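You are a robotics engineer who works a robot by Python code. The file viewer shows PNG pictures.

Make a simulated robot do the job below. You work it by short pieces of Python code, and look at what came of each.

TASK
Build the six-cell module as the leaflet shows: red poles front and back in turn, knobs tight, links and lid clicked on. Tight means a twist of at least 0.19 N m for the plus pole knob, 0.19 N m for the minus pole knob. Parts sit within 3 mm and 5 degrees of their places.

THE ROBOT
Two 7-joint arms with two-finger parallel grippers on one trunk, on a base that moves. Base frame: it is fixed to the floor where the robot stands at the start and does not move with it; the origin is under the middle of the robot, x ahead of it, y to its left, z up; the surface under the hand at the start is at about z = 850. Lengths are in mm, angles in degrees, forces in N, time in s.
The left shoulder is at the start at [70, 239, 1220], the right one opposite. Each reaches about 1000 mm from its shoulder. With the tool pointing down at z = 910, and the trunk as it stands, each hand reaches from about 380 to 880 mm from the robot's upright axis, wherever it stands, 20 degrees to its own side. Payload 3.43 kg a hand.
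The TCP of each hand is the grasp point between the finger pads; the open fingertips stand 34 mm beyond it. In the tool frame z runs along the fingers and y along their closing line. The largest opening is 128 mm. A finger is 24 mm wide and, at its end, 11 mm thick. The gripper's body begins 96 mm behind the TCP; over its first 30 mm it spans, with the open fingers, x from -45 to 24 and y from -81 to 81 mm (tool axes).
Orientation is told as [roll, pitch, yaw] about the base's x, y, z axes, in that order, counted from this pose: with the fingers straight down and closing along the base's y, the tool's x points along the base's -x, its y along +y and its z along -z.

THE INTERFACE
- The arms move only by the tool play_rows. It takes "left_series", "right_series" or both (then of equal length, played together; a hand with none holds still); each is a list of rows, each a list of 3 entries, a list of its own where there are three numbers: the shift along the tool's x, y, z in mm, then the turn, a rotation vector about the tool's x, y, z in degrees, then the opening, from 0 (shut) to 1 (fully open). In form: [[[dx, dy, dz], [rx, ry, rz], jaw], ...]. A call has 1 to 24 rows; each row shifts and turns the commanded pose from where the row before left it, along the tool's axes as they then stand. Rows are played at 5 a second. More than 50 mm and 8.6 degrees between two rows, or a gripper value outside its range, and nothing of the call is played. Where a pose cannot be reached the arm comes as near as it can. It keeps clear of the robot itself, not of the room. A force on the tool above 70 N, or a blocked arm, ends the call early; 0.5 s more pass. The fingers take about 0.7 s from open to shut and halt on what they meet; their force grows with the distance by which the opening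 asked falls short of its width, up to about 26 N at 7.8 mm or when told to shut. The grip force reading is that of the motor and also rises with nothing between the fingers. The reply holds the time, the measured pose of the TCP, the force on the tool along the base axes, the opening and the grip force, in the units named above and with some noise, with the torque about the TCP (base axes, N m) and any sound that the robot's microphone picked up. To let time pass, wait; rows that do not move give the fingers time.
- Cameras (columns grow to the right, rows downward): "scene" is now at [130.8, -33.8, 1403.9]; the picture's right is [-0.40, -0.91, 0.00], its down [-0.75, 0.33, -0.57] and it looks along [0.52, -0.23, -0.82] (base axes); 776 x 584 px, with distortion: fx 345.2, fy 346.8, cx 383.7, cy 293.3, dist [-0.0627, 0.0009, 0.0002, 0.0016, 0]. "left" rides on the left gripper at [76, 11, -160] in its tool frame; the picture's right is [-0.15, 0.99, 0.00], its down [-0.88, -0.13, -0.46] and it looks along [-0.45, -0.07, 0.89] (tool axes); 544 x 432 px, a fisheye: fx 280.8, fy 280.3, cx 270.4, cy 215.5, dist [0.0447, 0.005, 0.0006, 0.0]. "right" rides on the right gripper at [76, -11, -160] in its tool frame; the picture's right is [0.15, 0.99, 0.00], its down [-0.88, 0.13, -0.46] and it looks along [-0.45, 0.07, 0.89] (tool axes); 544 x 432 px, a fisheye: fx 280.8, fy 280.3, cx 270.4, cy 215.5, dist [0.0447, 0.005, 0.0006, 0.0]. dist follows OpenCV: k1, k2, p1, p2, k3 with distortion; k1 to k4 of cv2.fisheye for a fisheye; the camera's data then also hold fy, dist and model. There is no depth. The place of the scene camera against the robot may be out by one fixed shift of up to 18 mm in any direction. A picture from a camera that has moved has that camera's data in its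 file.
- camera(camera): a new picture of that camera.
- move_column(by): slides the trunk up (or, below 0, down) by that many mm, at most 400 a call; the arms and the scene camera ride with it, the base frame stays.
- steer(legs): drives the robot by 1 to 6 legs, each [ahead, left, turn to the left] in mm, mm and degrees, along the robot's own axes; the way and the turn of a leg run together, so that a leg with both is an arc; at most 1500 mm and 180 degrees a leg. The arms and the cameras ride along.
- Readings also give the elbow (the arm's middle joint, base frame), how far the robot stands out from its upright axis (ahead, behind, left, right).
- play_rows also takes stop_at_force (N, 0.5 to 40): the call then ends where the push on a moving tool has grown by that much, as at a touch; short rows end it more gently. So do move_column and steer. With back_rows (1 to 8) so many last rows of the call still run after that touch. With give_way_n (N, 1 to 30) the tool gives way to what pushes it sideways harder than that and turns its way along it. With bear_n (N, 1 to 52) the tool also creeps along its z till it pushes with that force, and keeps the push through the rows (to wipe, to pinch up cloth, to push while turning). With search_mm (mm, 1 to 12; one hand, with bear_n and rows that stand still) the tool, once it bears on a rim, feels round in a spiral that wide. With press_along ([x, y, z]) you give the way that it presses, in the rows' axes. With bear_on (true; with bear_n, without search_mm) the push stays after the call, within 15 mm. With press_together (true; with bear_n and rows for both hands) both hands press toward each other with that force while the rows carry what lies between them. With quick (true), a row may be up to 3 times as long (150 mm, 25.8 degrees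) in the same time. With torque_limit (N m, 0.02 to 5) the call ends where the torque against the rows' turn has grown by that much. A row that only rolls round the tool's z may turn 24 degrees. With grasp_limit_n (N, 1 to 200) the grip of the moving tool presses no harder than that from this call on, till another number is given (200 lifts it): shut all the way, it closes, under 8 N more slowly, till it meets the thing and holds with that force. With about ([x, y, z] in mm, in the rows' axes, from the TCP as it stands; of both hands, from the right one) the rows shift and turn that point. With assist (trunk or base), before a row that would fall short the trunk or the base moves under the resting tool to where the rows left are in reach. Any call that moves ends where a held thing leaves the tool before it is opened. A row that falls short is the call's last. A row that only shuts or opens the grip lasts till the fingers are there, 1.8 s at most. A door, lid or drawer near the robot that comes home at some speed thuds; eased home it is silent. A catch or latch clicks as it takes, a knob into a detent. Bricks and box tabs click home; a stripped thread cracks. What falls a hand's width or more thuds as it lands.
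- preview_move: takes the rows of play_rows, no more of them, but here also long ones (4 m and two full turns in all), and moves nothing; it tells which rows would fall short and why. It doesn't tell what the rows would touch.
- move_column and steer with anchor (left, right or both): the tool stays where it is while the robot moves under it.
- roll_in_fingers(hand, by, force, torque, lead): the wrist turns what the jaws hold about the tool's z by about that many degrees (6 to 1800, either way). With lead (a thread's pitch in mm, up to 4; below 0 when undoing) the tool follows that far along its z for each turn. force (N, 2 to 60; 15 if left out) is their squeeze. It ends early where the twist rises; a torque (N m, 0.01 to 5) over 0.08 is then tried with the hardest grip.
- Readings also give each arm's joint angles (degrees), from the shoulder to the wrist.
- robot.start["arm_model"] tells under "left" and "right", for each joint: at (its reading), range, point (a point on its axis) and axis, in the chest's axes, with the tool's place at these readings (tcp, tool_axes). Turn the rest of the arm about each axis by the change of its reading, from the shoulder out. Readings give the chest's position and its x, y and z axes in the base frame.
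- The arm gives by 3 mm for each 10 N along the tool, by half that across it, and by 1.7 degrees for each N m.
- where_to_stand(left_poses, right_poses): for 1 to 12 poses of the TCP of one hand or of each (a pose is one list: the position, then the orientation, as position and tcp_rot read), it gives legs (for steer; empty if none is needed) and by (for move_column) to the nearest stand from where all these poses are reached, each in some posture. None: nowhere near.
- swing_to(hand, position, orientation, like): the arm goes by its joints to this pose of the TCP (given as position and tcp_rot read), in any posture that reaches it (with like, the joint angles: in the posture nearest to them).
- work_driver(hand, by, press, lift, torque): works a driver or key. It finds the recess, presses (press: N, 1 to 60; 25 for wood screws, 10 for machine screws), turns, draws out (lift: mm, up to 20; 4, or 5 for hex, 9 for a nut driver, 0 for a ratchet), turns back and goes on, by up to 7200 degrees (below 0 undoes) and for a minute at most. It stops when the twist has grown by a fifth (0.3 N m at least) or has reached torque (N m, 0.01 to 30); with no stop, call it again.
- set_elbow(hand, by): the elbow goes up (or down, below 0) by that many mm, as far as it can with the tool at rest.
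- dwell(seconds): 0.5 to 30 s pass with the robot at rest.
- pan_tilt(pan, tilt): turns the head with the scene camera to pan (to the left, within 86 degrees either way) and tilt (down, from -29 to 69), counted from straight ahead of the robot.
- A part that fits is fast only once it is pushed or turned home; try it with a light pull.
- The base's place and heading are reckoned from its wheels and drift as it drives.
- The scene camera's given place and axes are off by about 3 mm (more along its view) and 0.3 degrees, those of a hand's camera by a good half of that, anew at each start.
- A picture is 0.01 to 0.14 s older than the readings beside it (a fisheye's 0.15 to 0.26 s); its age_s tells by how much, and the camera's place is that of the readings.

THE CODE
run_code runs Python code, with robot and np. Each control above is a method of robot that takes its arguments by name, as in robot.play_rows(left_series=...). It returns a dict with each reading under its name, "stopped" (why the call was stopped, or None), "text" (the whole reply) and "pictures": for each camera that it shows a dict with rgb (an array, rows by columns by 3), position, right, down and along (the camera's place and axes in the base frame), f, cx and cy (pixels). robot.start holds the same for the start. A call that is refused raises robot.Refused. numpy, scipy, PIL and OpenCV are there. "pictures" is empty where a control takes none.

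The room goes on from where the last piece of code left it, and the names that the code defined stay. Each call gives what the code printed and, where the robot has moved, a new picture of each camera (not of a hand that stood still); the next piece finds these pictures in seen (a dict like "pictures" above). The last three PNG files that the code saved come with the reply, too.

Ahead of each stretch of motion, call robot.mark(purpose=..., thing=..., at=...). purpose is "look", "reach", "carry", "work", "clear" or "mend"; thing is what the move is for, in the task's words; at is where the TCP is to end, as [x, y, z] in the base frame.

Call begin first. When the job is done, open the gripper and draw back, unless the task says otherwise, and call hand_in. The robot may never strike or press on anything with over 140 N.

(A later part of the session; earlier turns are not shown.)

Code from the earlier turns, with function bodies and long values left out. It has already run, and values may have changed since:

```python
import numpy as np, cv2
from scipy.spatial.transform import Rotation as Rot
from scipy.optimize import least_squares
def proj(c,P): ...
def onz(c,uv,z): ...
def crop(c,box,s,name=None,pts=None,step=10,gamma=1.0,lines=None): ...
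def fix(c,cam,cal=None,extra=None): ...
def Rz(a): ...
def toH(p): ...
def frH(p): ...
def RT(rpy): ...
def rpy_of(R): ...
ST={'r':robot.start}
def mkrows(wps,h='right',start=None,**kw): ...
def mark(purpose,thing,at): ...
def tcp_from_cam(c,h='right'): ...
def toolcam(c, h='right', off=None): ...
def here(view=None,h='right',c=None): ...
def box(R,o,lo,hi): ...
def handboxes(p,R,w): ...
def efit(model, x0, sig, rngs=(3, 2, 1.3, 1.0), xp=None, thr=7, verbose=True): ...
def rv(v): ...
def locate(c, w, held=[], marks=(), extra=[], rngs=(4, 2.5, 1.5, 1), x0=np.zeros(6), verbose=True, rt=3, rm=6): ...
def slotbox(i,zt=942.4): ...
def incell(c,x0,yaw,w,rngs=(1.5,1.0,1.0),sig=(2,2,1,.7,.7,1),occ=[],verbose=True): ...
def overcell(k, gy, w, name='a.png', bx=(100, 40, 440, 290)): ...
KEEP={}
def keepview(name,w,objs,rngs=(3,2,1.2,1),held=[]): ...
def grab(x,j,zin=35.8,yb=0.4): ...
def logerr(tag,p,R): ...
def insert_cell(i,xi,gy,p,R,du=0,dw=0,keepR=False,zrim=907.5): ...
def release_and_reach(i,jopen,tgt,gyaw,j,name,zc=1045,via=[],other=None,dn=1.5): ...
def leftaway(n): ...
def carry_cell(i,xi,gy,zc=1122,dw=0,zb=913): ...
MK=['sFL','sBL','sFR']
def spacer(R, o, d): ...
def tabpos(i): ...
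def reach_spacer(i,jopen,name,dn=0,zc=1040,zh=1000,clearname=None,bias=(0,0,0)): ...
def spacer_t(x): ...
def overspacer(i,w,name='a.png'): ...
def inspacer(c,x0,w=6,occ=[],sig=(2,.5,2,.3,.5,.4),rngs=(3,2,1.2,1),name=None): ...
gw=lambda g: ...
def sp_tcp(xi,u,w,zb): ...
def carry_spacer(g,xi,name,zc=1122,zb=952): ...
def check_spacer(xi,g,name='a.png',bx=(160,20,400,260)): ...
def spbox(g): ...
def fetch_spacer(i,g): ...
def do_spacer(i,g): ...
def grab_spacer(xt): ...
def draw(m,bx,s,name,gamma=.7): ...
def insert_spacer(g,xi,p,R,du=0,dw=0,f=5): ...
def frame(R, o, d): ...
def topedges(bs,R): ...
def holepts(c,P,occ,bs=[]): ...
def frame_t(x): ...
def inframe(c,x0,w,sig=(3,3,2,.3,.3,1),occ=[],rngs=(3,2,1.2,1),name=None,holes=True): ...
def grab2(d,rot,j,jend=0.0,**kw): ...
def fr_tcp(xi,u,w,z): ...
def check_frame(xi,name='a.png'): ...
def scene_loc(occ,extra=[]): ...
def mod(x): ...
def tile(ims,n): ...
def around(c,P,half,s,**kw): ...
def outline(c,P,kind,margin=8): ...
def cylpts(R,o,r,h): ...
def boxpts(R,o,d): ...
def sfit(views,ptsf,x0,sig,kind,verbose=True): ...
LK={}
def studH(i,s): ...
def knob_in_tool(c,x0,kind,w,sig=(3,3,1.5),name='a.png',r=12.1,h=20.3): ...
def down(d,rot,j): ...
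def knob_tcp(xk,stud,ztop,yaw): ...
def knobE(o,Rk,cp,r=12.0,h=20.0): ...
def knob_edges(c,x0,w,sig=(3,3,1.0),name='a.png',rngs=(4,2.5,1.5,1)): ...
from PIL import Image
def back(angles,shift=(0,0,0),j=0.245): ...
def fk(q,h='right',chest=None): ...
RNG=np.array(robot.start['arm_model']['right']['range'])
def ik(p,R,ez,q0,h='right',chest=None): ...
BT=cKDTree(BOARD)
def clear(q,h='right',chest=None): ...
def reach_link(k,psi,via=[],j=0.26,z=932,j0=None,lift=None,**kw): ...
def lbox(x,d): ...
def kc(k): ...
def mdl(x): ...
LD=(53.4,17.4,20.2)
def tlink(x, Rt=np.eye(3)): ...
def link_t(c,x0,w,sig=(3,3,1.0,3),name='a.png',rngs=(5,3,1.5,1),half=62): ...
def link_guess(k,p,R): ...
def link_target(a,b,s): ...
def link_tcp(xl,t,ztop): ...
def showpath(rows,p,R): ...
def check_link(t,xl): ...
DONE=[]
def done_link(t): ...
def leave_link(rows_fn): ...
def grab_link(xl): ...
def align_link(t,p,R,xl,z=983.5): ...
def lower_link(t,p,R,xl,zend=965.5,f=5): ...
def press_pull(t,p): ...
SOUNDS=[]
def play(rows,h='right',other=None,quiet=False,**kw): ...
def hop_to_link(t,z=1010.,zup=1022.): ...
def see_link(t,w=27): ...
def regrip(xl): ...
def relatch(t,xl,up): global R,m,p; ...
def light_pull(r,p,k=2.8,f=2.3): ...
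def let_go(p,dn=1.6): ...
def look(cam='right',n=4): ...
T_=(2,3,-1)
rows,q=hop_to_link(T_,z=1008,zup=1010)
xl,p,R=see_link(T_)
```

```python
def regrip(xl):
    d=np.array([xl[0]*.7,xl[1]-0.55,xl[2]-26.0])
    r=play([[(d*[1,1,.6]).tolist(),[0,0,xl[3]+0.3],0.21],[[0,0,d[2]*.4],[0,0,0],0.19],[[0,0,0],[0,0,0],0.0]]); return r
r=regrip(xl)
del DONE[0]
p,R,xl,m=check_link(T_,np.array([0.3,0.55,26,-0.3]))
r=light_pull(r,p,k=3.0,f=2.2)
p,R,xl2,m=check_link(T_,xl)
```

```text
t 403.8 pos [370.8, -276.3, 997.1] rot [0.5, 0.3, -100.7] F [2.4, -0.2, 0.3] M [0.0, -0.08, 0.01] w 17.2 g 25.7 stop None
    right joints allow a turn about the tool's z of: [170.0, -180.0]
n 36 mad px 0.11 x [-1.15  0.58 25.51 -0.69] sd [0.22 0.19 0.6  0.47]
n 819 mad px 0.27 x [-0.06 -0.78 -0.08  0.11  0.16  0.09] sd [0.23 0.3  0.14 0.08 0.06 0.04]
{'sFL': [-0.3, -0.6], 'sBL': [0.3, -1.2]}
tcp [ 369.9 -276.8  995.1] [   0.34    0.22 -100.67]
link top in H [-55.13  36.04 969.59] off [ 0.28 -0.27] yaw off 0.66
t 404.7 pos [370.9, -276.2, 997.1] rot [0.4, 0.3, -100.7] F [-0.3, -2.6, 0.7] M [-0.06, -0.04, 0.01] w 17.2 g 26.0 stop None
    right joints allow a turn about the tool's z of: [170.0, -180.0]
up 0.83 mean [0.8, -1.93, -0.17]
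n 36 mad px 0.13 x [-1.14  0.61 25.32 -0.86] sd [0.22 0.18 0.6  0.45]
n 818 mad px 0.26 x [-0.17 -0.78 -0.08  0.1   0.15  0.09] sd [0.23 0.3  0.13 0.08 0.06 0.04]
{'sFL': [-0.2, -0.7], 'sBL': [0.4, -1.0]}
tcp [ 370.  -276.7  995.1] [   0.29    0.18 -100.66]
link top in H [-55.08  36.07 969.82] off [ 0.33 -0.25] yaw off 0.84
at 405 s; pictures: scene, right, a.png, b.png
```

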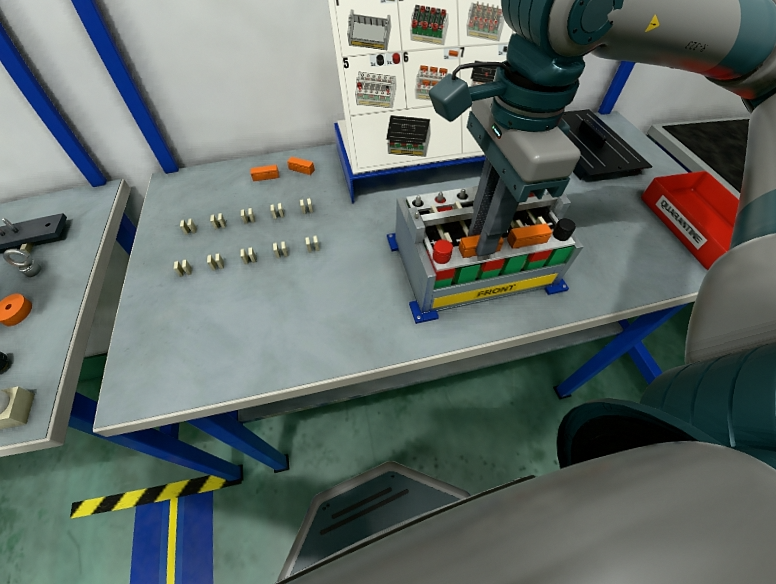

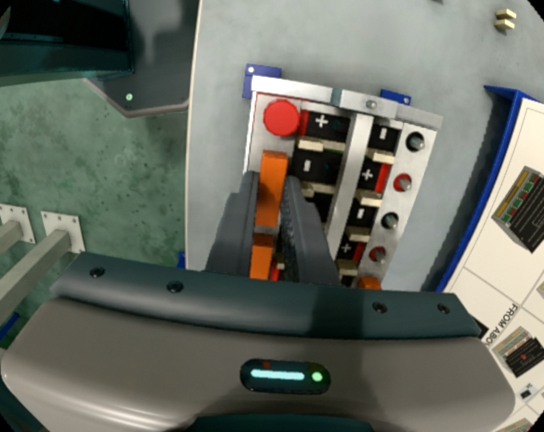

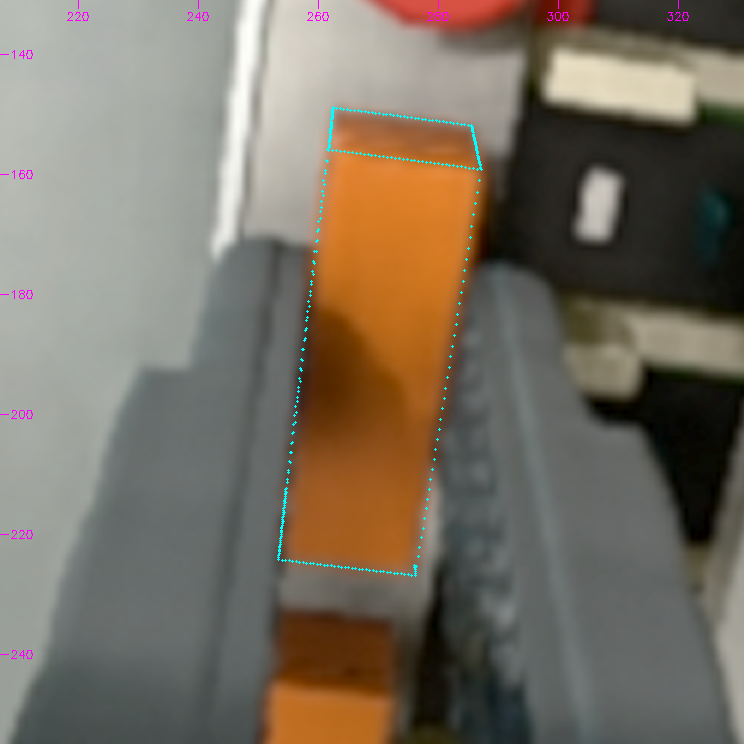

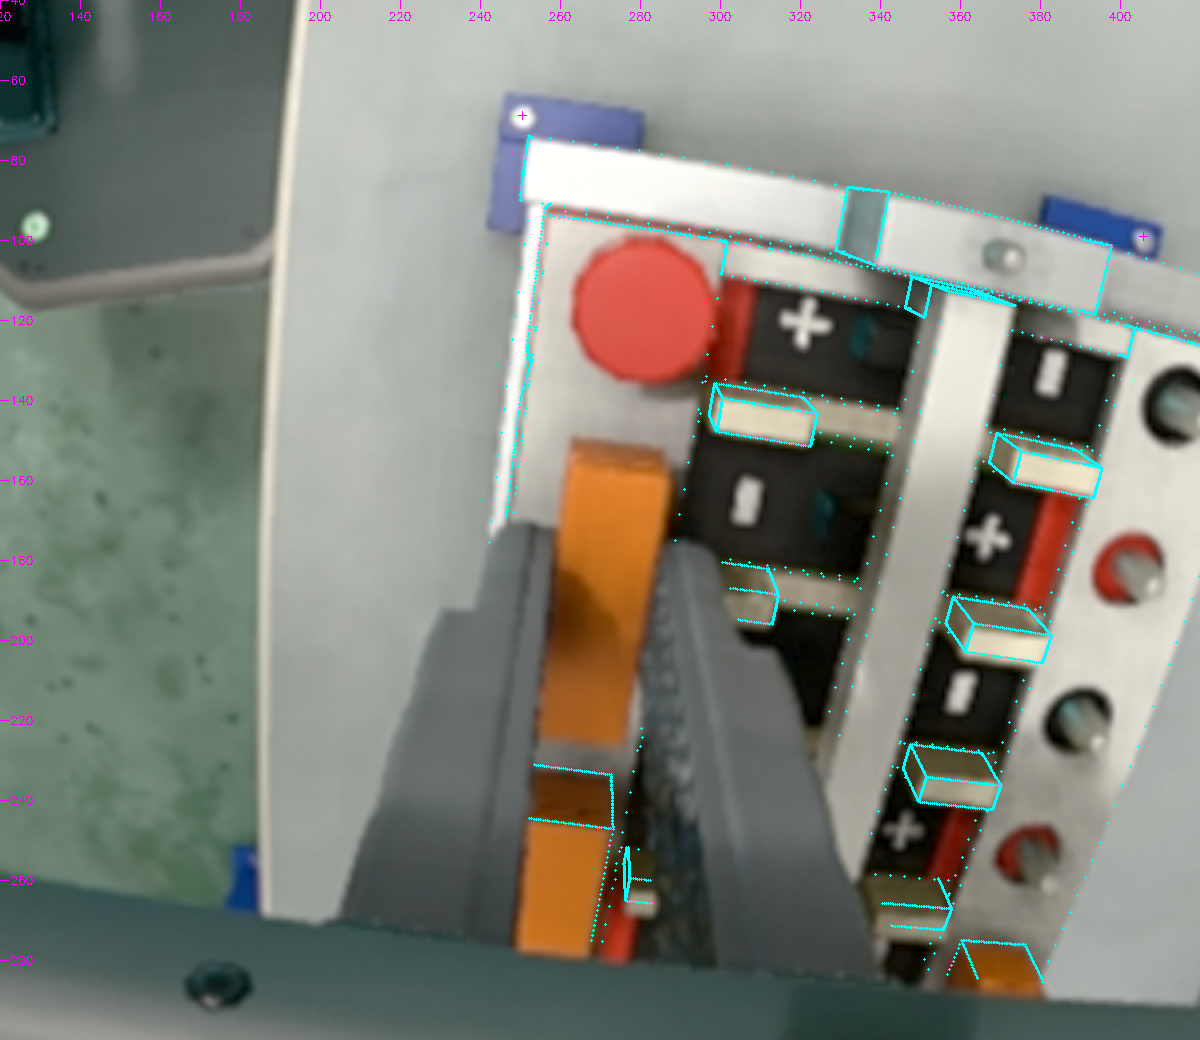

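```python
r=play([[[0,0,-0.8],[0,0,0],0.0]]+[[[0,0,0],[0,0,0],0.0]]*3); print(r.get('right_mean force'))
c=look(); p,R,m=locate(c,18.2,[tlink(xl)],MK,extra=DONE); print(p)
```

```text
t 405.6 pos [370.9, -276.2, 997.1] rot [0.4, 0.3, -100.7] F [-0.9, -1.5, -3.3] M [-0.01, -0.03, 0.02] w 17.2 g 26.1 stop None
    right joints allow a turn about the tool's z of: [170.0, -180.0]
[-0.38, -1.94, -2.32]
n 820 mad px 0.26 x [-0.09 -0.79 -0.08  0.11  0.15  0.09] sd [0.23 0.3  0.14 0.08 0.06 0.04]
{'sFL': [-0.3, -0.6], 'sBL': [0.4, -1.1]}
[ 370.01257198 -276.72777349  995.12934011]
at 406 s; pictures: scene
```

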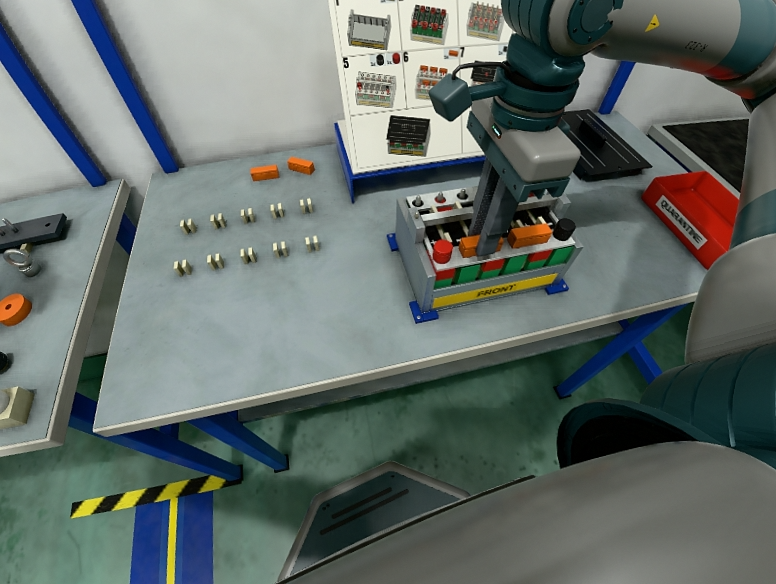

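```python
r=play([[[0,0,-0.5],[0,0,0],0.0]]+[[[0,0,0],[0,0,0],0.0]]*3); print(r.get('right_mean force'))
c=look(); p2,R,m=locate(c,18.2,[tlink(xl)],MK,extra=DONE); print(p2)
if 'pop' not in r['text'] and abs(p2[2]-p[2])<0.3:
    r=let_go(p,1.8); done_link(T_)
print(SOUNDS)
```

```text
t 406.5 pos [370.8, -277.5, 998.1] rot [0.4, 0.2, -100.7] F [-0.7, -1.4, -0.4] M [-0.08, -0.01, -0.03] w 17.2 g 25.6 stop None
    right joints allow a turn about the tool's z of: [170.0, -180.0] | heard: pop
[-0.58, -1.92, 0.04]
n 822 mad px 0.25 x [ 0.02 -0.76 -0.67  0.13  0.14  0.07] sd [0.24 0.3  0.14 0.08 0.06 0.04]
{'sFL': [-0.2, -0.6], 'sBL': [0.8, -0.6]}
[ 370.14602336 -276.46847422  996.55281048]
[(384.3, 'heard: snap'), (387.1, 'heard: pop'), (390.0, 'heard: snap'), (399.4, 'heard: snap'), (406.5, 'heard: pop')]
at 407 s; pictures: scene
```

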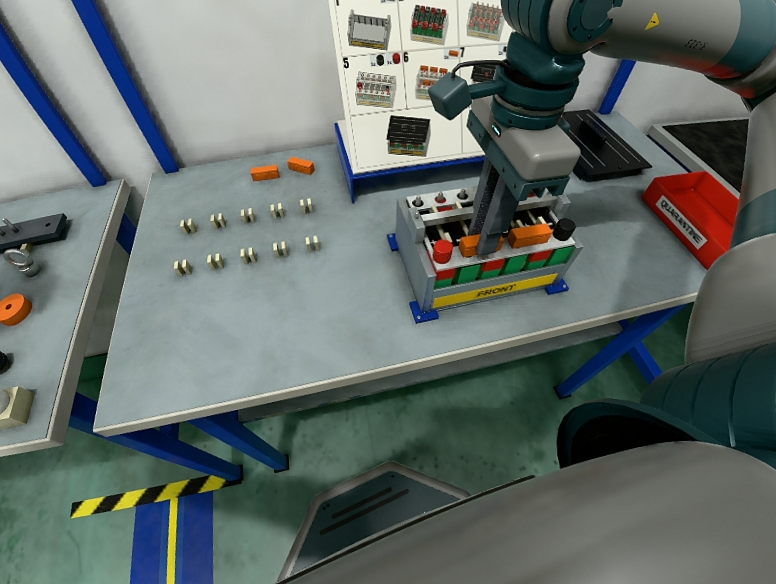

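```python
p=p2
xl=np.array([-0.95,0.58,24.9,-0.4])
r=relatch(T_,xl,11.0)
```

```text
t 407.9 pos [370.3, -275.7, 1008.8] rot [0.4, 0.3, -100.7] F [0.0, 0.5, -0.6] M [0.0, -0.04, 0.0] w 17.2 g 25.8 stop None
    right joints allow a turn about the tool's z of: [170.0, -180.0]
n 36 mad px 0.15 x [-0.91  0.5  24.77 -0.51] sd [0.24 0.19 0.54 0.48]
n 767 mad px 0.25 x [0.16 0.21 0.11 0.17 0.12 0.06] sd [0.26 0.33 0.15 0.08 0.06 0.04]
{'sFL': [-0.3, -0.7], 'sBL': [0.6, -0.8]}
tcp [ 370.  -275.6 1007.8] [   0.26    0.13 -100.69]
link top in H [-55.34  37.34 983.02] off [0.06 1.02] yaw off 0.47
t 409.8 pos [370.7, -276.6, 996.1] rot [0.5, 0.4, -101.2] F [1.3, 2.7, -1.2] M [0.08, -0.07, 0.03] w 17.2 g 26.1 stop stopped in row 7 (right hand): the force on the tool changed by as much as was asked; the commanded pose now lies on the row's line, as far along as the tool got
    right joints allow a turn about the tool's z of: [170.0, -180.0] | heard: snap | stopped in row 7 (right hand): the force on the tool changed by as much as was asked; the commanded pose now lies on the row's line, as far along as the tool got
n 36 mad px 0.16 x [-1.    0.56 24.81 -0.63] sd [0.22 0.19 0.6  0.47]
n 801 mad px 0.25 x [-0.71 -0.36  0.06  0.13  0.2   0.05] sd [0.24 0.3  0.14 0.08 0.06 0.04]
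{'sFL': [-0.4, -0.6], 'sBL': [0.6, -1.0]}
tcp [ 370.  -276.8  995.2] [   0.23    0.26 -101.19]
link top in H [-55.13  36.18 970.38] off [ 0.28 -0.13] yaw off 0.09
at 410 s; pictures: scene, a.png, b.png
```

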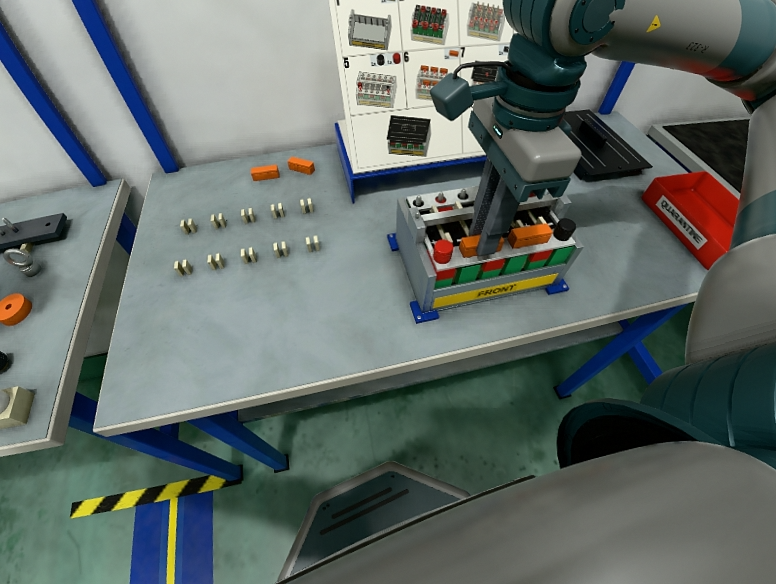

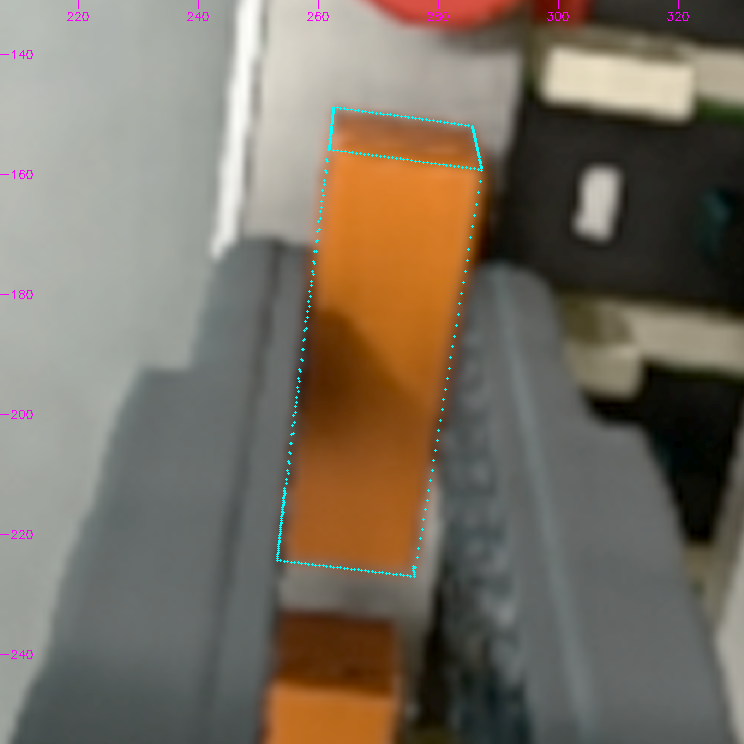

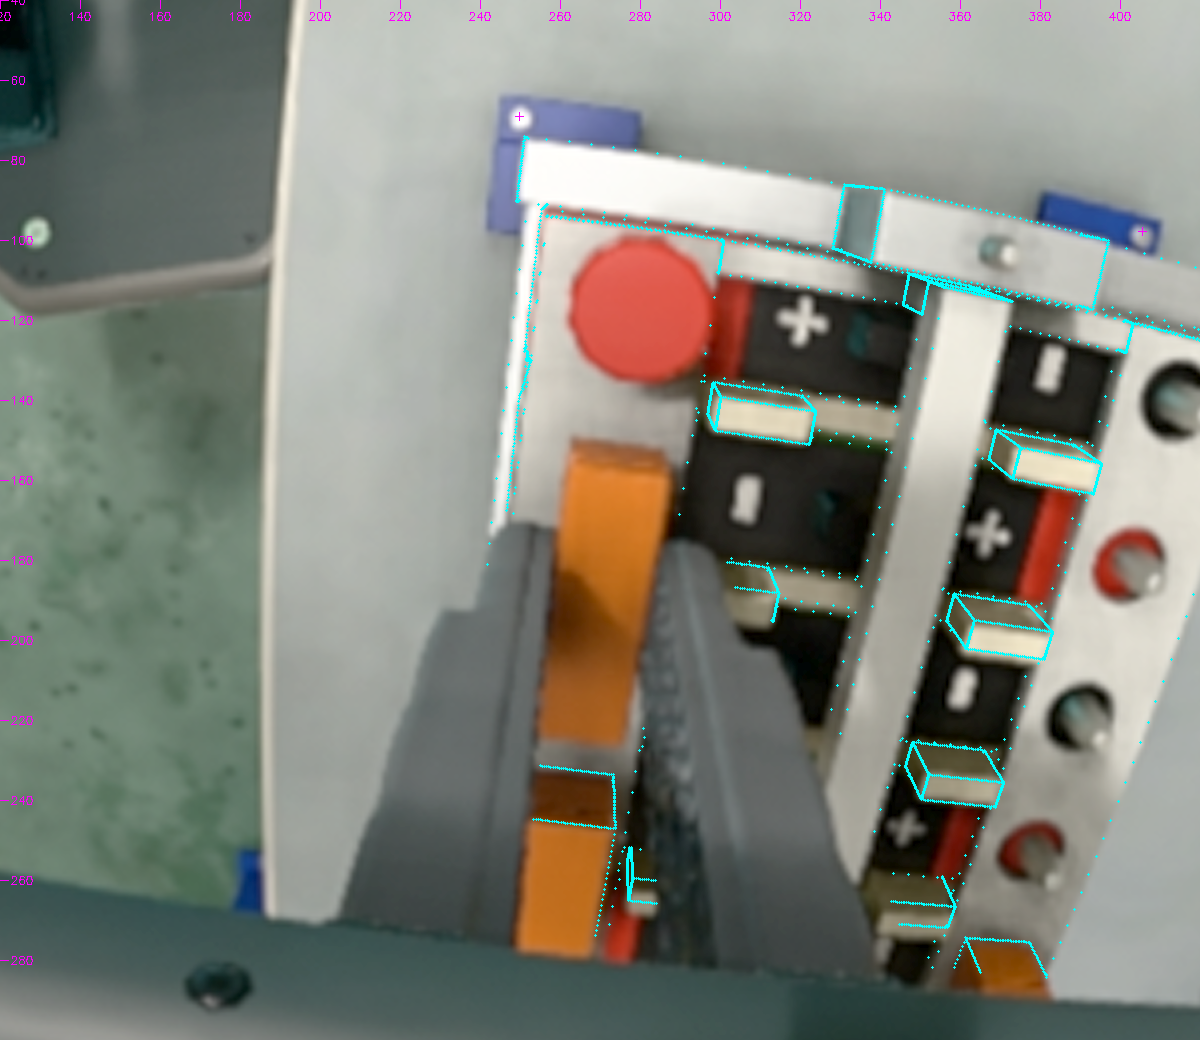

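```python
r=let_go(p,1.2); done_link(T_); print(SOUNDS)
def ik3(p,R,j3,q0,chest=None):
    def f(q):
        P,X,T,M=fk(q,'right',chest); return np.r_[T-p,np.degrees(Rot.from_matrix(R.T@M).as_rotvec())*3,(q[2]-j3)*0.3,(q-q0)*1e-3]
    s=least_squares(f,np.clip(q0,RNG[:,0]+.1,RNG[:,1]-.1),bounds=(RNG[:,0],RNG[:,1])); return s.x,np.abs(s.fun[:6]).max()
def pathclear(rows,p,R,j3=-82):
    q=np.array(ST['r']['right_joint angles']); pp=p.copy();RR=R.copy()
    for d,w,j in rows:
        pp=pp+RR@np.array(d); RR=RR@rv(w); q,e=ik3(pp,RR,j3,q)
        pts=np.array([pp+RR@v for v in ([100,-11,-170],[90,-11,-150],[24,81,-96],[-45,81,-96],[24,-81,-96],[-45,-81,-96],[0,0,35],[27,0,46],[-27,0,46])])
        print(toH(pp).round(0),rpy_of(RR).round(0),'e',round(e,1),'arm',clear(q),'hand',round(BT.query(pts)[0].min()),q.round(0)[[1,3]])
L=LK['L4']; psi=L[3]-180
rows=reach_link('L4',psi,via=[(frH([60,290,1025.]),psi,0.25,110),(frH([300,335,975.]),psi,0.26,35)],lift=36,j0=0.21)
p0,R0_=here(); pathclear(rows,p0,R0_); print(robot.preview_move(right_series=rows)['text'][:300])
```

```text
t 410.7 pos [368.7, -279.4, 995.9] rot [-0.1, 0.5, -101.1] F [0.9, 0.1, -0.1] M [0.02, 0.0, 0.02] w 27.3 g 0.0 stop None
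    right joints allow a turn about the tool's z of: [170.0, -180.0]
[(384.3, 'heard: snap'), (387.1, 'heard: pop'), (390.0, 'heard: snap'), (399.4, 'heard: snap'), (406.5, 'heard: pop'), (409.8, 'heard: snap')]
[ -56.   34. 1007.] [  -0.    1. -101.] e 0.0 arm (353, 320, 275, 375) hand 241 [ 62. 141.]
[ -50.   48. 1028.] [  -0.    1. -101.] e 0.0 arm (350, 320, 278, 370) hand 245 [ 60. 138.]
[ -33.   85. 1029.] [  -0.    0. -101.] e 0.0 arm (324, 320, 263, 343) hand 230 [ 53. 135.]
[ -16.  123. 1028.] [  -0.    0. -102.] e 0.0 arm (300, 320, 248, 319) hand 214 [ 47. 131.]
[   1.  161. 1027.] [  -0.    0. -102.] e 0.0 arm (279, 320, 232, 299) hand 199 [ 41. 126.]
[  19.  199. 1027.] [  -0.    0. -102.] e 0.0 arm (262, 320, 218, 282) hand 184 [ 36. 120.]
[  41.  235. 1025.] [  -0.    0. -102.] e 0.0 arm (247, 320, 207, 268) hand 165 [ 31. 114.]
[  69.  265. 1021.] [  -0.    0. -103.] e 0.0 arm (234, 320, 196, 257) hand 146 [ 26. 107.]
[ 103.  288. 1015.] [  -0.   -0. -103.] e 0.0 arm (222, 320, 183, 247) hand 128 [23. 99.]
[ 141.  304. 1008.] [  -0.   -0. -103.] e 0.0 arm (205, 130, 170, 239) hand 112 [20. 90.]
[ 181.  313. 1000.] [  -0.   -0. -103.] e 0.0 arm (180, 130, 159, 234) hand 103 [17. 81.]
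[222. 320. 991.] [  -0.   -0. -103.] e 0.0 arm (157, 130, 156, 230) hand 108 [14. 71.]
[262. 328. 983.] [  -0.   -0. -103.] e 0.0 arm (138, 130, 163, 229) hand 126 [10. 58.]
[298. 334. 967.] [  -0.   -0. -103.] e 0.0 arm (126, 130, 169, 230) hand 138 [ 4. 45.]
[314. 335. 945.] [  -0.   -0. -103.] e 0.0 arm (118, 140, 170, 228) hand 132 [ 2. 37.]
[320. 335. 932.] [  -0.   -0. -103.] e 0.0 arm (115, 140, 170, 227) hand 130 [ 1. 34.]
every row is in reach
at 411 s; pictures: scene, right
```

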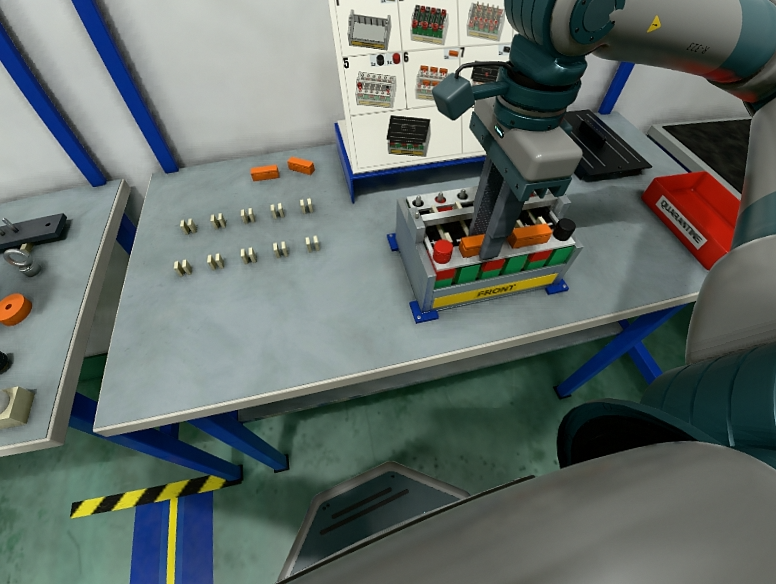

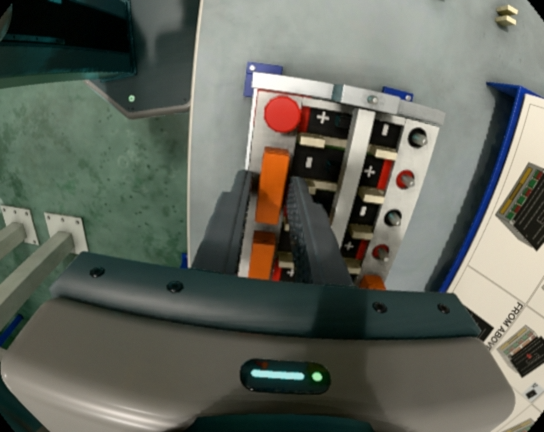

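```python
s=look('scene'); sc=fix(s,'scene')
crop(sc,(120,100,380,230),5,name='a.png',gamma=.9)
for u in [(152,173),(180,170),(250,158),(330,148),(620,113),(604,113),(590,112)]:
    print(u,toH(onz(sc,u,847.5)).round(0))
```

```text
(152, 173) [404. 585. 848.]
(180, 170) [396. 523. 848.]
(250, 158) [397. 368. 848.]
(330, 148) [388. 188. 848.]
(620, 113) [ 388. -583.  848.]
(604, 113) [ 395. -537.  848.]
(590, 112) [ 405. -500.  848.]
at 411 s; pictures: a.png
```

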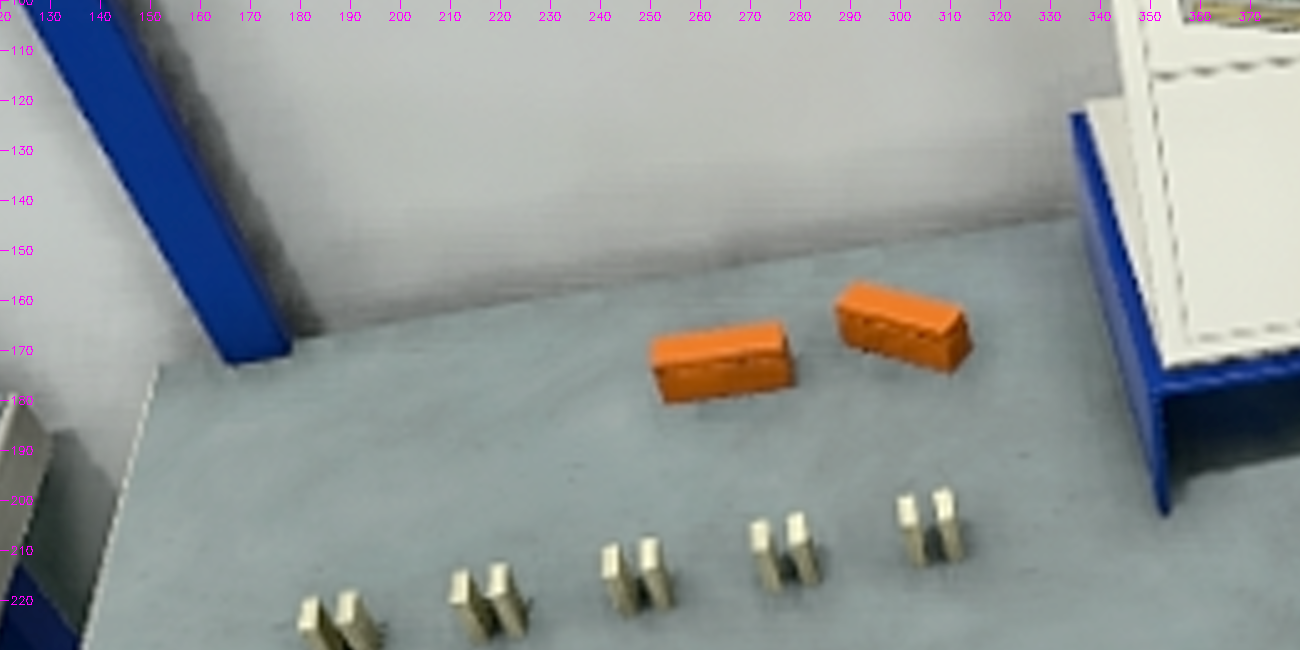

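```python
def endQ(hd,lam): return RT([0,0,hd-90])@rv([0,lam,0])
def hand_pts(pp,RR): return np.array([pp+RR@v for v in ([100,-11,-170],[90,-11,-150],[24,81,-96],[-45,81,-96],[24,-81,-96],[-45,-81,-96],[24,81,-150],[-45,81,-150],[24,-81,-150],[-45,-81,-150])])
for k in ('L5','L4'):
  L=LK[k]
  for lam in (0,-8,-12,-15):
    Q=endQ(L[3],lam)
    for h in (26,62):
        pp=L[:3]-Q[:,2]*h
        q,e=ik3(pp,Q,-82,np.array([90,10,-82,50,-90,90,-90.]))
        hp=hand_pts(pp,Q)
        print(k,lam,h,toH(pp).round(0),'e',round(e,1),q.round(0),'arm',clear(q),'hand',round(BT.query(hp)[0].min()),'umax',round(max(toH(a)[0] for a in hp)),'wrist',toH(fk(q)[0][5]).round(0))
```

```text
L5 0 26 [325. 260. 894.] e 0.0 [ 88.  12. -82.  49. -96.  95. -97.] arm (47, 90, 96, 203) hand 43 umax 409 wrist [ 325.  260. 1130.]
L5 0 62 [325. 260. 930.] e 0.0 [ 91.  12. -82.  48. -95.  97. -97.] arm (59, 80, 95, 212) hand 27 umax 409 wrist [ 325.  260. 1166.]
L5 -8 26 [322. 262. 893.] e 0.0 [  88.   13.  -82.   57. -104.   95.  -90.] arm (69, 100, 114, 200) hand 29 umax 395 wrist [ 295.  282. 1127.]
L5 -8 62 [318. 265. 929.] e 0.0 [  91.   13.  -82.   57. -102.   97.  -90.] arm (85, 100, 114, 210) hand 21 umax 391 wrist [ 291.  285. 1163.]
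L5 -12 26 [320. 263. 893.] e 0.0 [  87.   13.  -82.   60. -108.   96.  -88.] arm (79, 110, 120, 199) hand 29 umax 388 wrist [ 281.  293. 1124.]
L5 -12 62 [314. 268. 928.] e 0.0 [  90.   13.  -82.   61. -106.   98.  -87.] arm (96, 110, 121, 208) hand 31 umax 382 wrist [ 275.  297. 1159.]
L5 -15 26 [319. 264. 893.] e 0.0 [  87.   13.  -82.   63. -111.   96.  -86.] arm (86, 110, 124, 198) hand 32 umax 383 wrist [ 270.  301. 1121.]
L5 -15 62 [312. 270. 927.] e 0.0 [  90.   13.  -82.   64. -109.   99.  -85.] arm (104, 110, 124, 207) hand 33 umax 375 wrist [ 263.  306. 1155.]
L4 0 26 [320. 335. 894.] e 0.0 [  89.    1.  -82.   36.  -97.   94. -133.] arm (103, 150, 171, 215) hand 94 umax 368 wrist [ 320.  335. 1130.]
L4 0 62 [320. 335. 930.] e 0.0 [  92.    1.  -82.   35.  -96.   96. -133.] arm (114, 140, 170, 226) hand 91 umax 368 wrist [ 320.  335. 1166.]
L4 -8 26 [316. 336. 893.] e 0.0 [  88.    7.  -82.   52. -103.   90. -123.] arm (103, 150, 172, 204) hand 92 umax 351 wrist [ 283.  337. 1127.]
L4 -8 62 [311. 336. 929.] e 0.0 [  91.    7.  -82.   54. -101.   93. -122.] arm (116, 140, 172, 214) hand 93 umax 346 wrist [ 278.  337. 1163.]
L4 -12 26 [315. 336. 893.] e 0.0 [  87.    9.  -82.   59. -107.   89. -118.] arm (106, 150, 172, 201) hand 92 umax 342 wrist [ 266.  338. 1124.]
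L4 -12 62 [307. 336. 928.] e 0.0 [  90.    9.  -82.   60. -105.   92. -117.] arm (121, 140, 172, 210) hand 92 umax 334 wrist [ 258.  338. 1159.]
L4 -15 26 [313. 336. 893.] e 0.0 [  87.   10.  -82.   63. -110.   89. -116.] arm (109, 150, 172, 199) hand 93 umax 335 wrist [ 252.  338. 1121.]
L4 -15 62 [304. 336. 927.] e 0.0 [  90.   11.  -82.   65. -107.   91. -114.] arm (125, 150, 172, 208) hand 92 umax 326 wrist [ 243.  339. 1155.]
at 411 s; pictures: none, as the robot has not moved
```

```python
c=look(); p0,R0_,m=locate(c,27,[],MK,extra=DONE,verbose=False)
pts=np.array([p0+R0_@[x,y,z] for x in (24,) for y in (-81,-62,62,81) for z in (-96,-126,-156)]+[p0+R0_@[-24,y,z] for y in (-81,-62) for z in (-96,-126,-156)])
crop(sc,(420,20,620,220),5,name='a.png',pts=pts)
ep=np.array([frH([199+0.4925*(z-910),165,z]) for z in range(910,1179,15)])
ims=[]
for cc in (m['c'],KEEP['overL3']):
    crop(cc,(0,0,544,432),1,name='b.png',pts=ep); ims.append(np.array(Image.open('b.png').convert('RGB')))
Image.fromarray(np.concatenate(ims,1)).resize((1632,648),Image.BICUBIC).save('b.png')
```

```text
at 411 s; pictures: a.png, b.png
```

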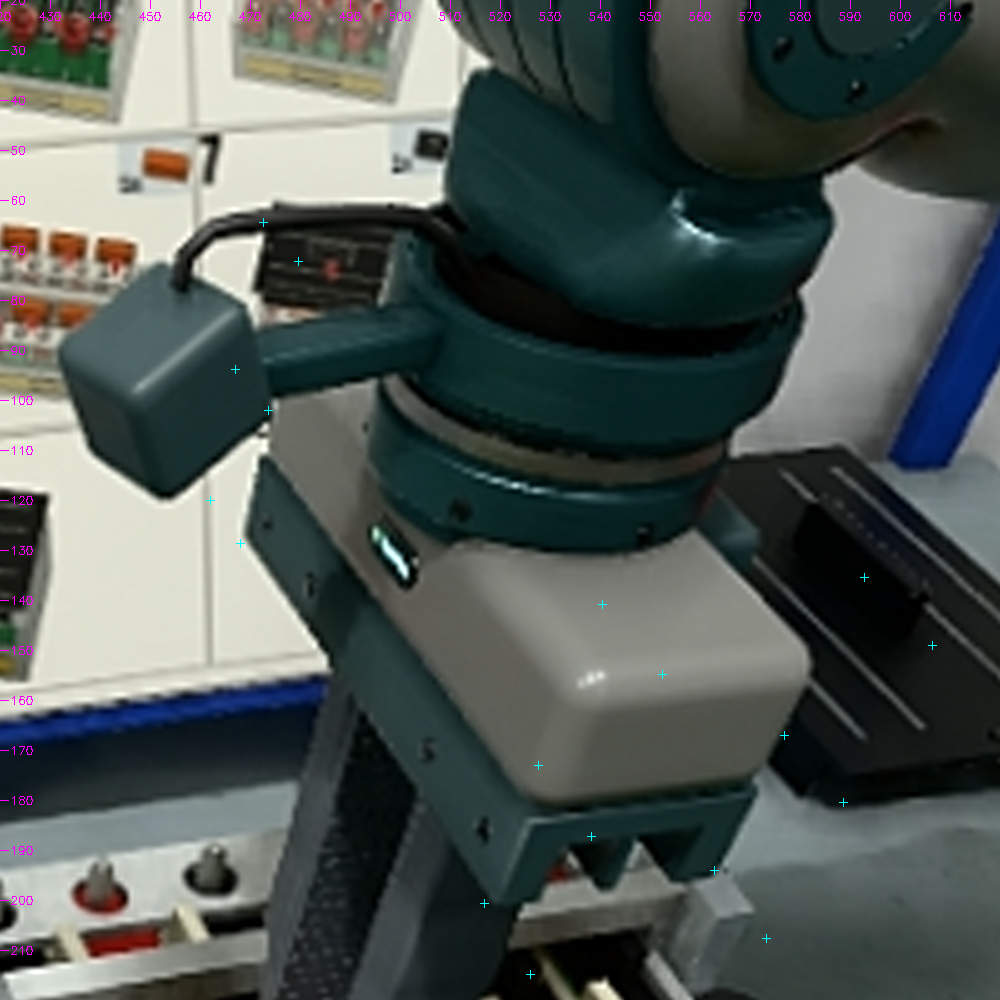

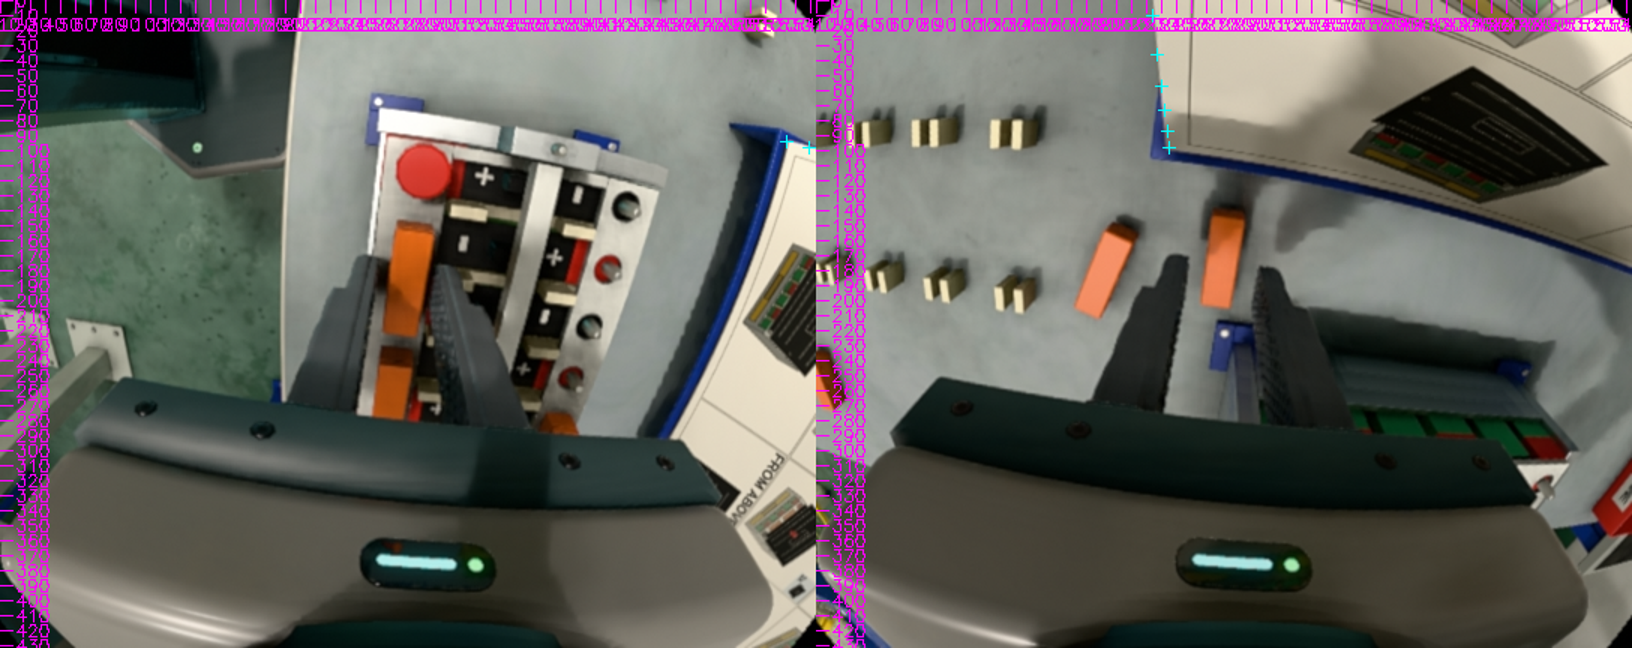

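```python
def hand_pts(pp,RR): return np.array([pp+RR@v for v in [[100,-11,-170],[90,-11,-150],[0,45,35],[0,-45,35],[0,52,-40],[0,-52,-40]]+[[x,y,z] for x in (24,-24) for y in (66,-66) for z in (-96,-146)]+[[-45,y,z] for y in (-35,35) for z in (-96,-146)]])
def pathclear(rows,p,R,j3=-82):
    q=np.array(ST['r']['right_joint angles']); pp=p.copy();RR=R.copy()
    for d,w,j in rows:
        pp=pp+RR@np.array(d); RR=RR@rv(w); q,e=ik3(pp,RR,j3,q); pts=hand_pts(pp,RR)
        print(toH(pp).round(0),rpy_of(RR).round(0),round(j,2),'e',round(e,1),'arm',clear(q),'hand',round(BT.query(pts)[0].min()),q.round(0)[[1,3,5]])
L=LK['L5']; Q5=endQ(L[3],-12); hv=L[:3]-Q5[:,2]*64
wps=[(p0+[0,0,36],R0_,0.21,25),(frH([50,270,1025.]),endQ(L[3]-25,-5),0.4,110),(frH([275,300,975.]),Q5,0.52,35),(hv,Q5,0.52,0)]
rows=mkrows(wps,start=(p0,R0_)); pathclear(rows,p0,R0_); print(robot.preview_move(right_series=rows)['text'][:300])
```

```text
[ -56.   34. 1008.] [  -0.    0. -101.] 0.21 e 0.0 arm (353, 320, 275, 375) hand 216 [ 62. 141.  98.]
[ -51.   47. 1028.] [  -0.    0. -101.] 0.21 e 0.0 arm (351, 320, 279, 371) hand 220 [ 60. 138.  98.]
[ -36.   79. 1029.] [  0.  -1. -96.] 0.25 e 0.0 arm (327, 320, 266, 346) hand 208 [ 54. 135.  98.]
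[ -19.  116. 1029.] [  0.  -1. -91.] 0.28 e 0.0 arm (302, 320, 251, 321) hand 193 [ 47. 131.  99.]
[  -3.  153. 1028.] [  0.  -2. -86.] 0.31 e 0.0 arm (281, 320, 236, 300) hand 178 [ 41. 127.  99.]
[  15.  190. 1027.] [  0.  -3. -82.] 0.34 e 0.0 arm (263, 320, 221, 283) hand 166 [ 35. 122. 100.]
[  39.  223. 1024.] [  0.  -4. -77.] 0.37 e 0.0 arm (247, 320, 206, 268) hand 159 [ 30. 115. 102.]
[  68.  251. 1019.] [  0.  -5. -71.] 0.4 e 0.0 arm (233, 320, 189, 256) hand 154 [ 26. 108. 103.]
[ 104.  270. 1013.] [  0.  -7. -67.] 0.43 e 0.0 arm (222, 320, 171, 246) hand 150 [ 23. 101. 105.]
[ 142.  282. 1005.] [  0.  -8. -62.] 0.45 e 0.0 arm (212, 320, 152, 238) hand 136 [ 20.  94. 105.]
[181. 288. 996.] [  0.  -9. -58.] 0.47 e 0.0 arm (191, 140, 136, 232) hand 109 [ 18.  87. 105.]
[221. 293. 987.] [  0. -10. -53.] 0.49 e 0.0 arm (170, 130, 130, 227) hand 93 [ 16.  79. 104.]
[260. 296. 977.] [  0. -12. -48.] 0.52 e 0.0 arm (150, 130, 134, 223) hand 91 [ 13.  71. 103.]
[291. 287. 957.] [  0. -12. -47.] 0.52 e 0.0 arm (125, 120, 132, 217) hand 68 [ 13.  65. 100.]
[306. 274. 939.] [  0. -12. -47.] 0.52 e 0.0 arm (107, 110, 124, 211) hand 55 [13. 62. 99.]
[314. 268. 930.] [  0. -12. -47.] 0.52 e 0.0 arm (97, 110, 120, 209) hand 51 [13. 61. 98.]
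every row is in reach
at 411 s; pictures: scene
```

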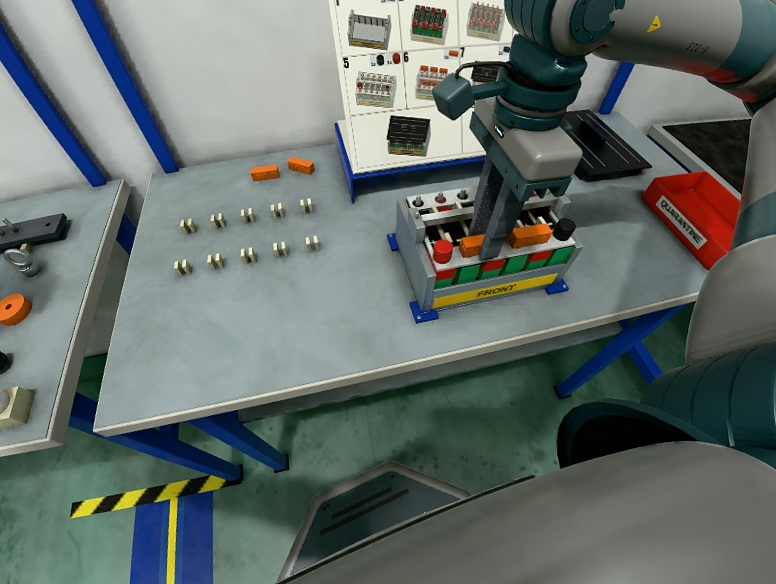

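```python
g=L[:3]-Q5[:,2]*26
mark('reach','link',g)
r=play(rows); print(r['right_joint angles'],r['right_elbow'],clear(np.array(r['right_joint angles'])))
def elink(x,Rt):
    # link in the tool frame, Rt its level attitude there; x: top centre, turn about its up axis, roll about its long axis
    Rk=Rt@Rz(x[3])
    if len(x)>4: Rk=Rk@rv([x[4],0,0])
    return box(Rk,x[:3],(-LD[0]/2,-LD[1]/2,0),(LD[0]/2,LD[1]/2,LD[2]))
def elink_t(c,x0,Rt,w,sig=(3,3,1.0,3),name='a.png',rngs=(5,3,1.5,1),half=62,xp=None):
    ct=toolcam(c); hb=[(a,b,h-[0,1.0,0]) for a,b,h in handboxes(np.zeros(3),np.eye(3),w)]
    mf=lambda x:[dict(c=ct,bs=[elink(x,Rt)],occ=hb)]
    x=efit(mf,x0,sig,rngs,thr=5,xp=xp)
    u=proj(ct,x[:3]).round().astype(int); draw(mf(x)[0],(u[0]-half,u[1]-half,u[0]+half,u[1]+half),6,name); return x
def levelRt(R):
    # link axes in the tool frame: x along the closing line made level, z down
    z=R.T@np.array([0,0,-1.]); x=np.array([0,1.,0]); x=x-z*(x@z); x/=np.linalg.norm(x); return np.c_[x,np.cross(z,x),z]
c=look(); p,R=tcp_from_cam(c); Rt=levelRt(R); x0=np.r_[R.T@(L[:3]-p),0]; print(p,rpy_of(R),x0)
xl=elink_t(c,x0,Rt,66); print(p+R@xl[:3])
```

```text
t 414.4 pos [777.4, -113.4, 932.3] rot [-0.1, -12.2, -47.1] F [0.1, -0.4, -0.5] M [0.0, -0.05, -0.03] w 65.9 g 0.1 stop None
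    right joints allow a turn about the tool's z of: [260.0, -80.0]
[97.3, 13.8, -96.0, 62.8, -94.0, 90.5, -84.2] [490.5, -310.1, 1163.9] (108, 100, 121, 230)
[ 776.39025829 -115.19215414  931.81946572] [ -0.08788931 -12.12660013 -47.14054444] [ 0.60693877 -1.23871797 65.65902557  0.        ]
n 69 mad px 0.13 x [-3.2  -2.16 65.37 -0.77] sd [0.27 0.19 0.77 0.39]
[ 786.20055802 -129.09003769  868.58591169]
at 414 s; pictures: scene, right, a.png
```

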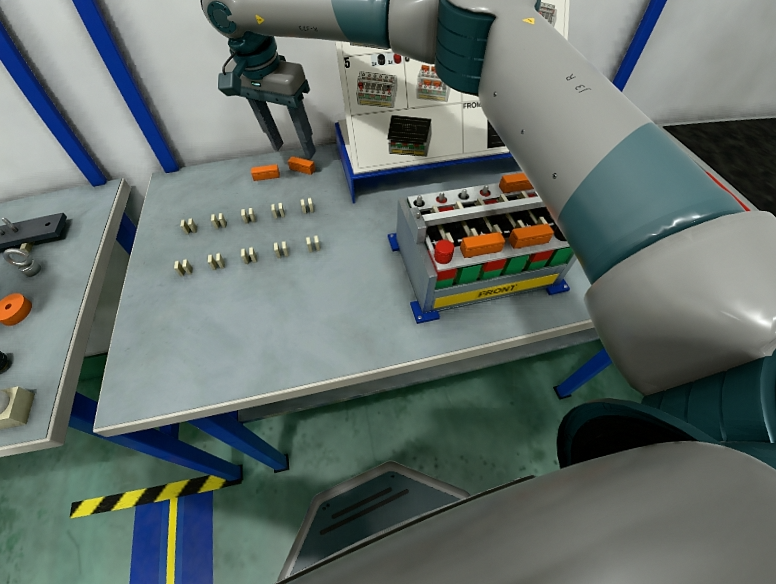

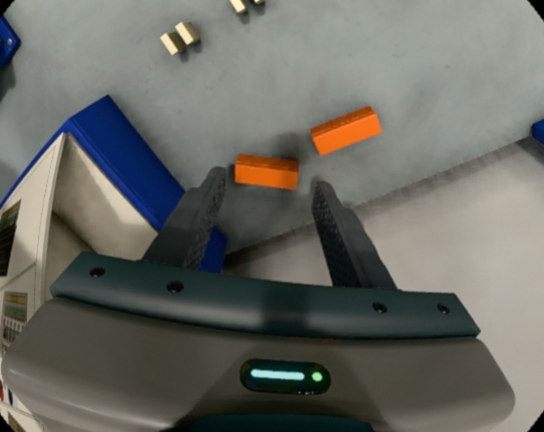

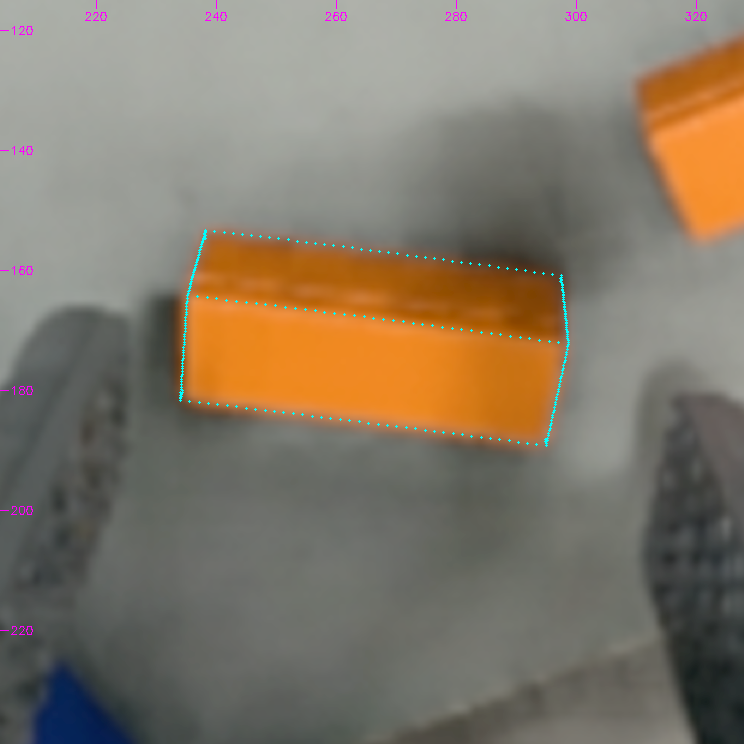

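```python
cf=fix(c,'right'); occ=handboxes(p,R,66)
m4=lambda x:[dict(c=cf,bs=[lbox(x,LD)],occ=occ)]
x4=efit(m4,LK['L4'][:4]+[2,-3,1,0],[3,3,.7,3],(5,3,1.5,1)); print(x4, 'L5 seen',p+R@xl[:3], 'reading-cam',np.array(r['right_position'])-p); LK4b=x4
r=down([xl[0]+0.3,xl[1]-0.55,xl[2]-26.5],[0,0,xl[3]+0.3],0.49)
c=look(); p,R=tcp_from_cam(c); Rt=levelRt(R); print(p,rpy_of(R),clear(np.array(r['right_joint angles'])))
xl=elink_t(c,[-0.3,0.55,26.5,0],Rt,62.5); print(p+R@xl[:3])
```

```text
n 73 mad px 0.12 x [794.58 -53.51 868.34  77.32] sd [0.26 0.14 0.54 0.28]
[794.58051066 -53.51393024 868.33742636  77.32401996] L5 seen [ 786.20055802 -129.09003769  868.58591169] reading-cam [1.00974171 1.79215414 0.48053428]
t 415.6 pos [782.7, -124.8, 895.0] rot [-0.1, -12.3, -46.5] F [0.5, 0.7, 0.0] M [0.0, 0.01, 0.0] w 62.8 g 0.1 stop None
    right joints allow a turn about the tool's z of: [260.0, -80.0]
[ 781.36907771 -124.81272621  893.77914199] [ -0.13602924 -12.26889438 -46.63047196] (87, 100, 117, 219)
n 84 mad px 0.16 x [ 1.84  0.71 25.88 -0.33] sd [0.23 0.13 0.58 0.33]
[ 784.38535991 -127.05476893  868.094988  ]
at 416 s; pictures: scene, right, a.png
```

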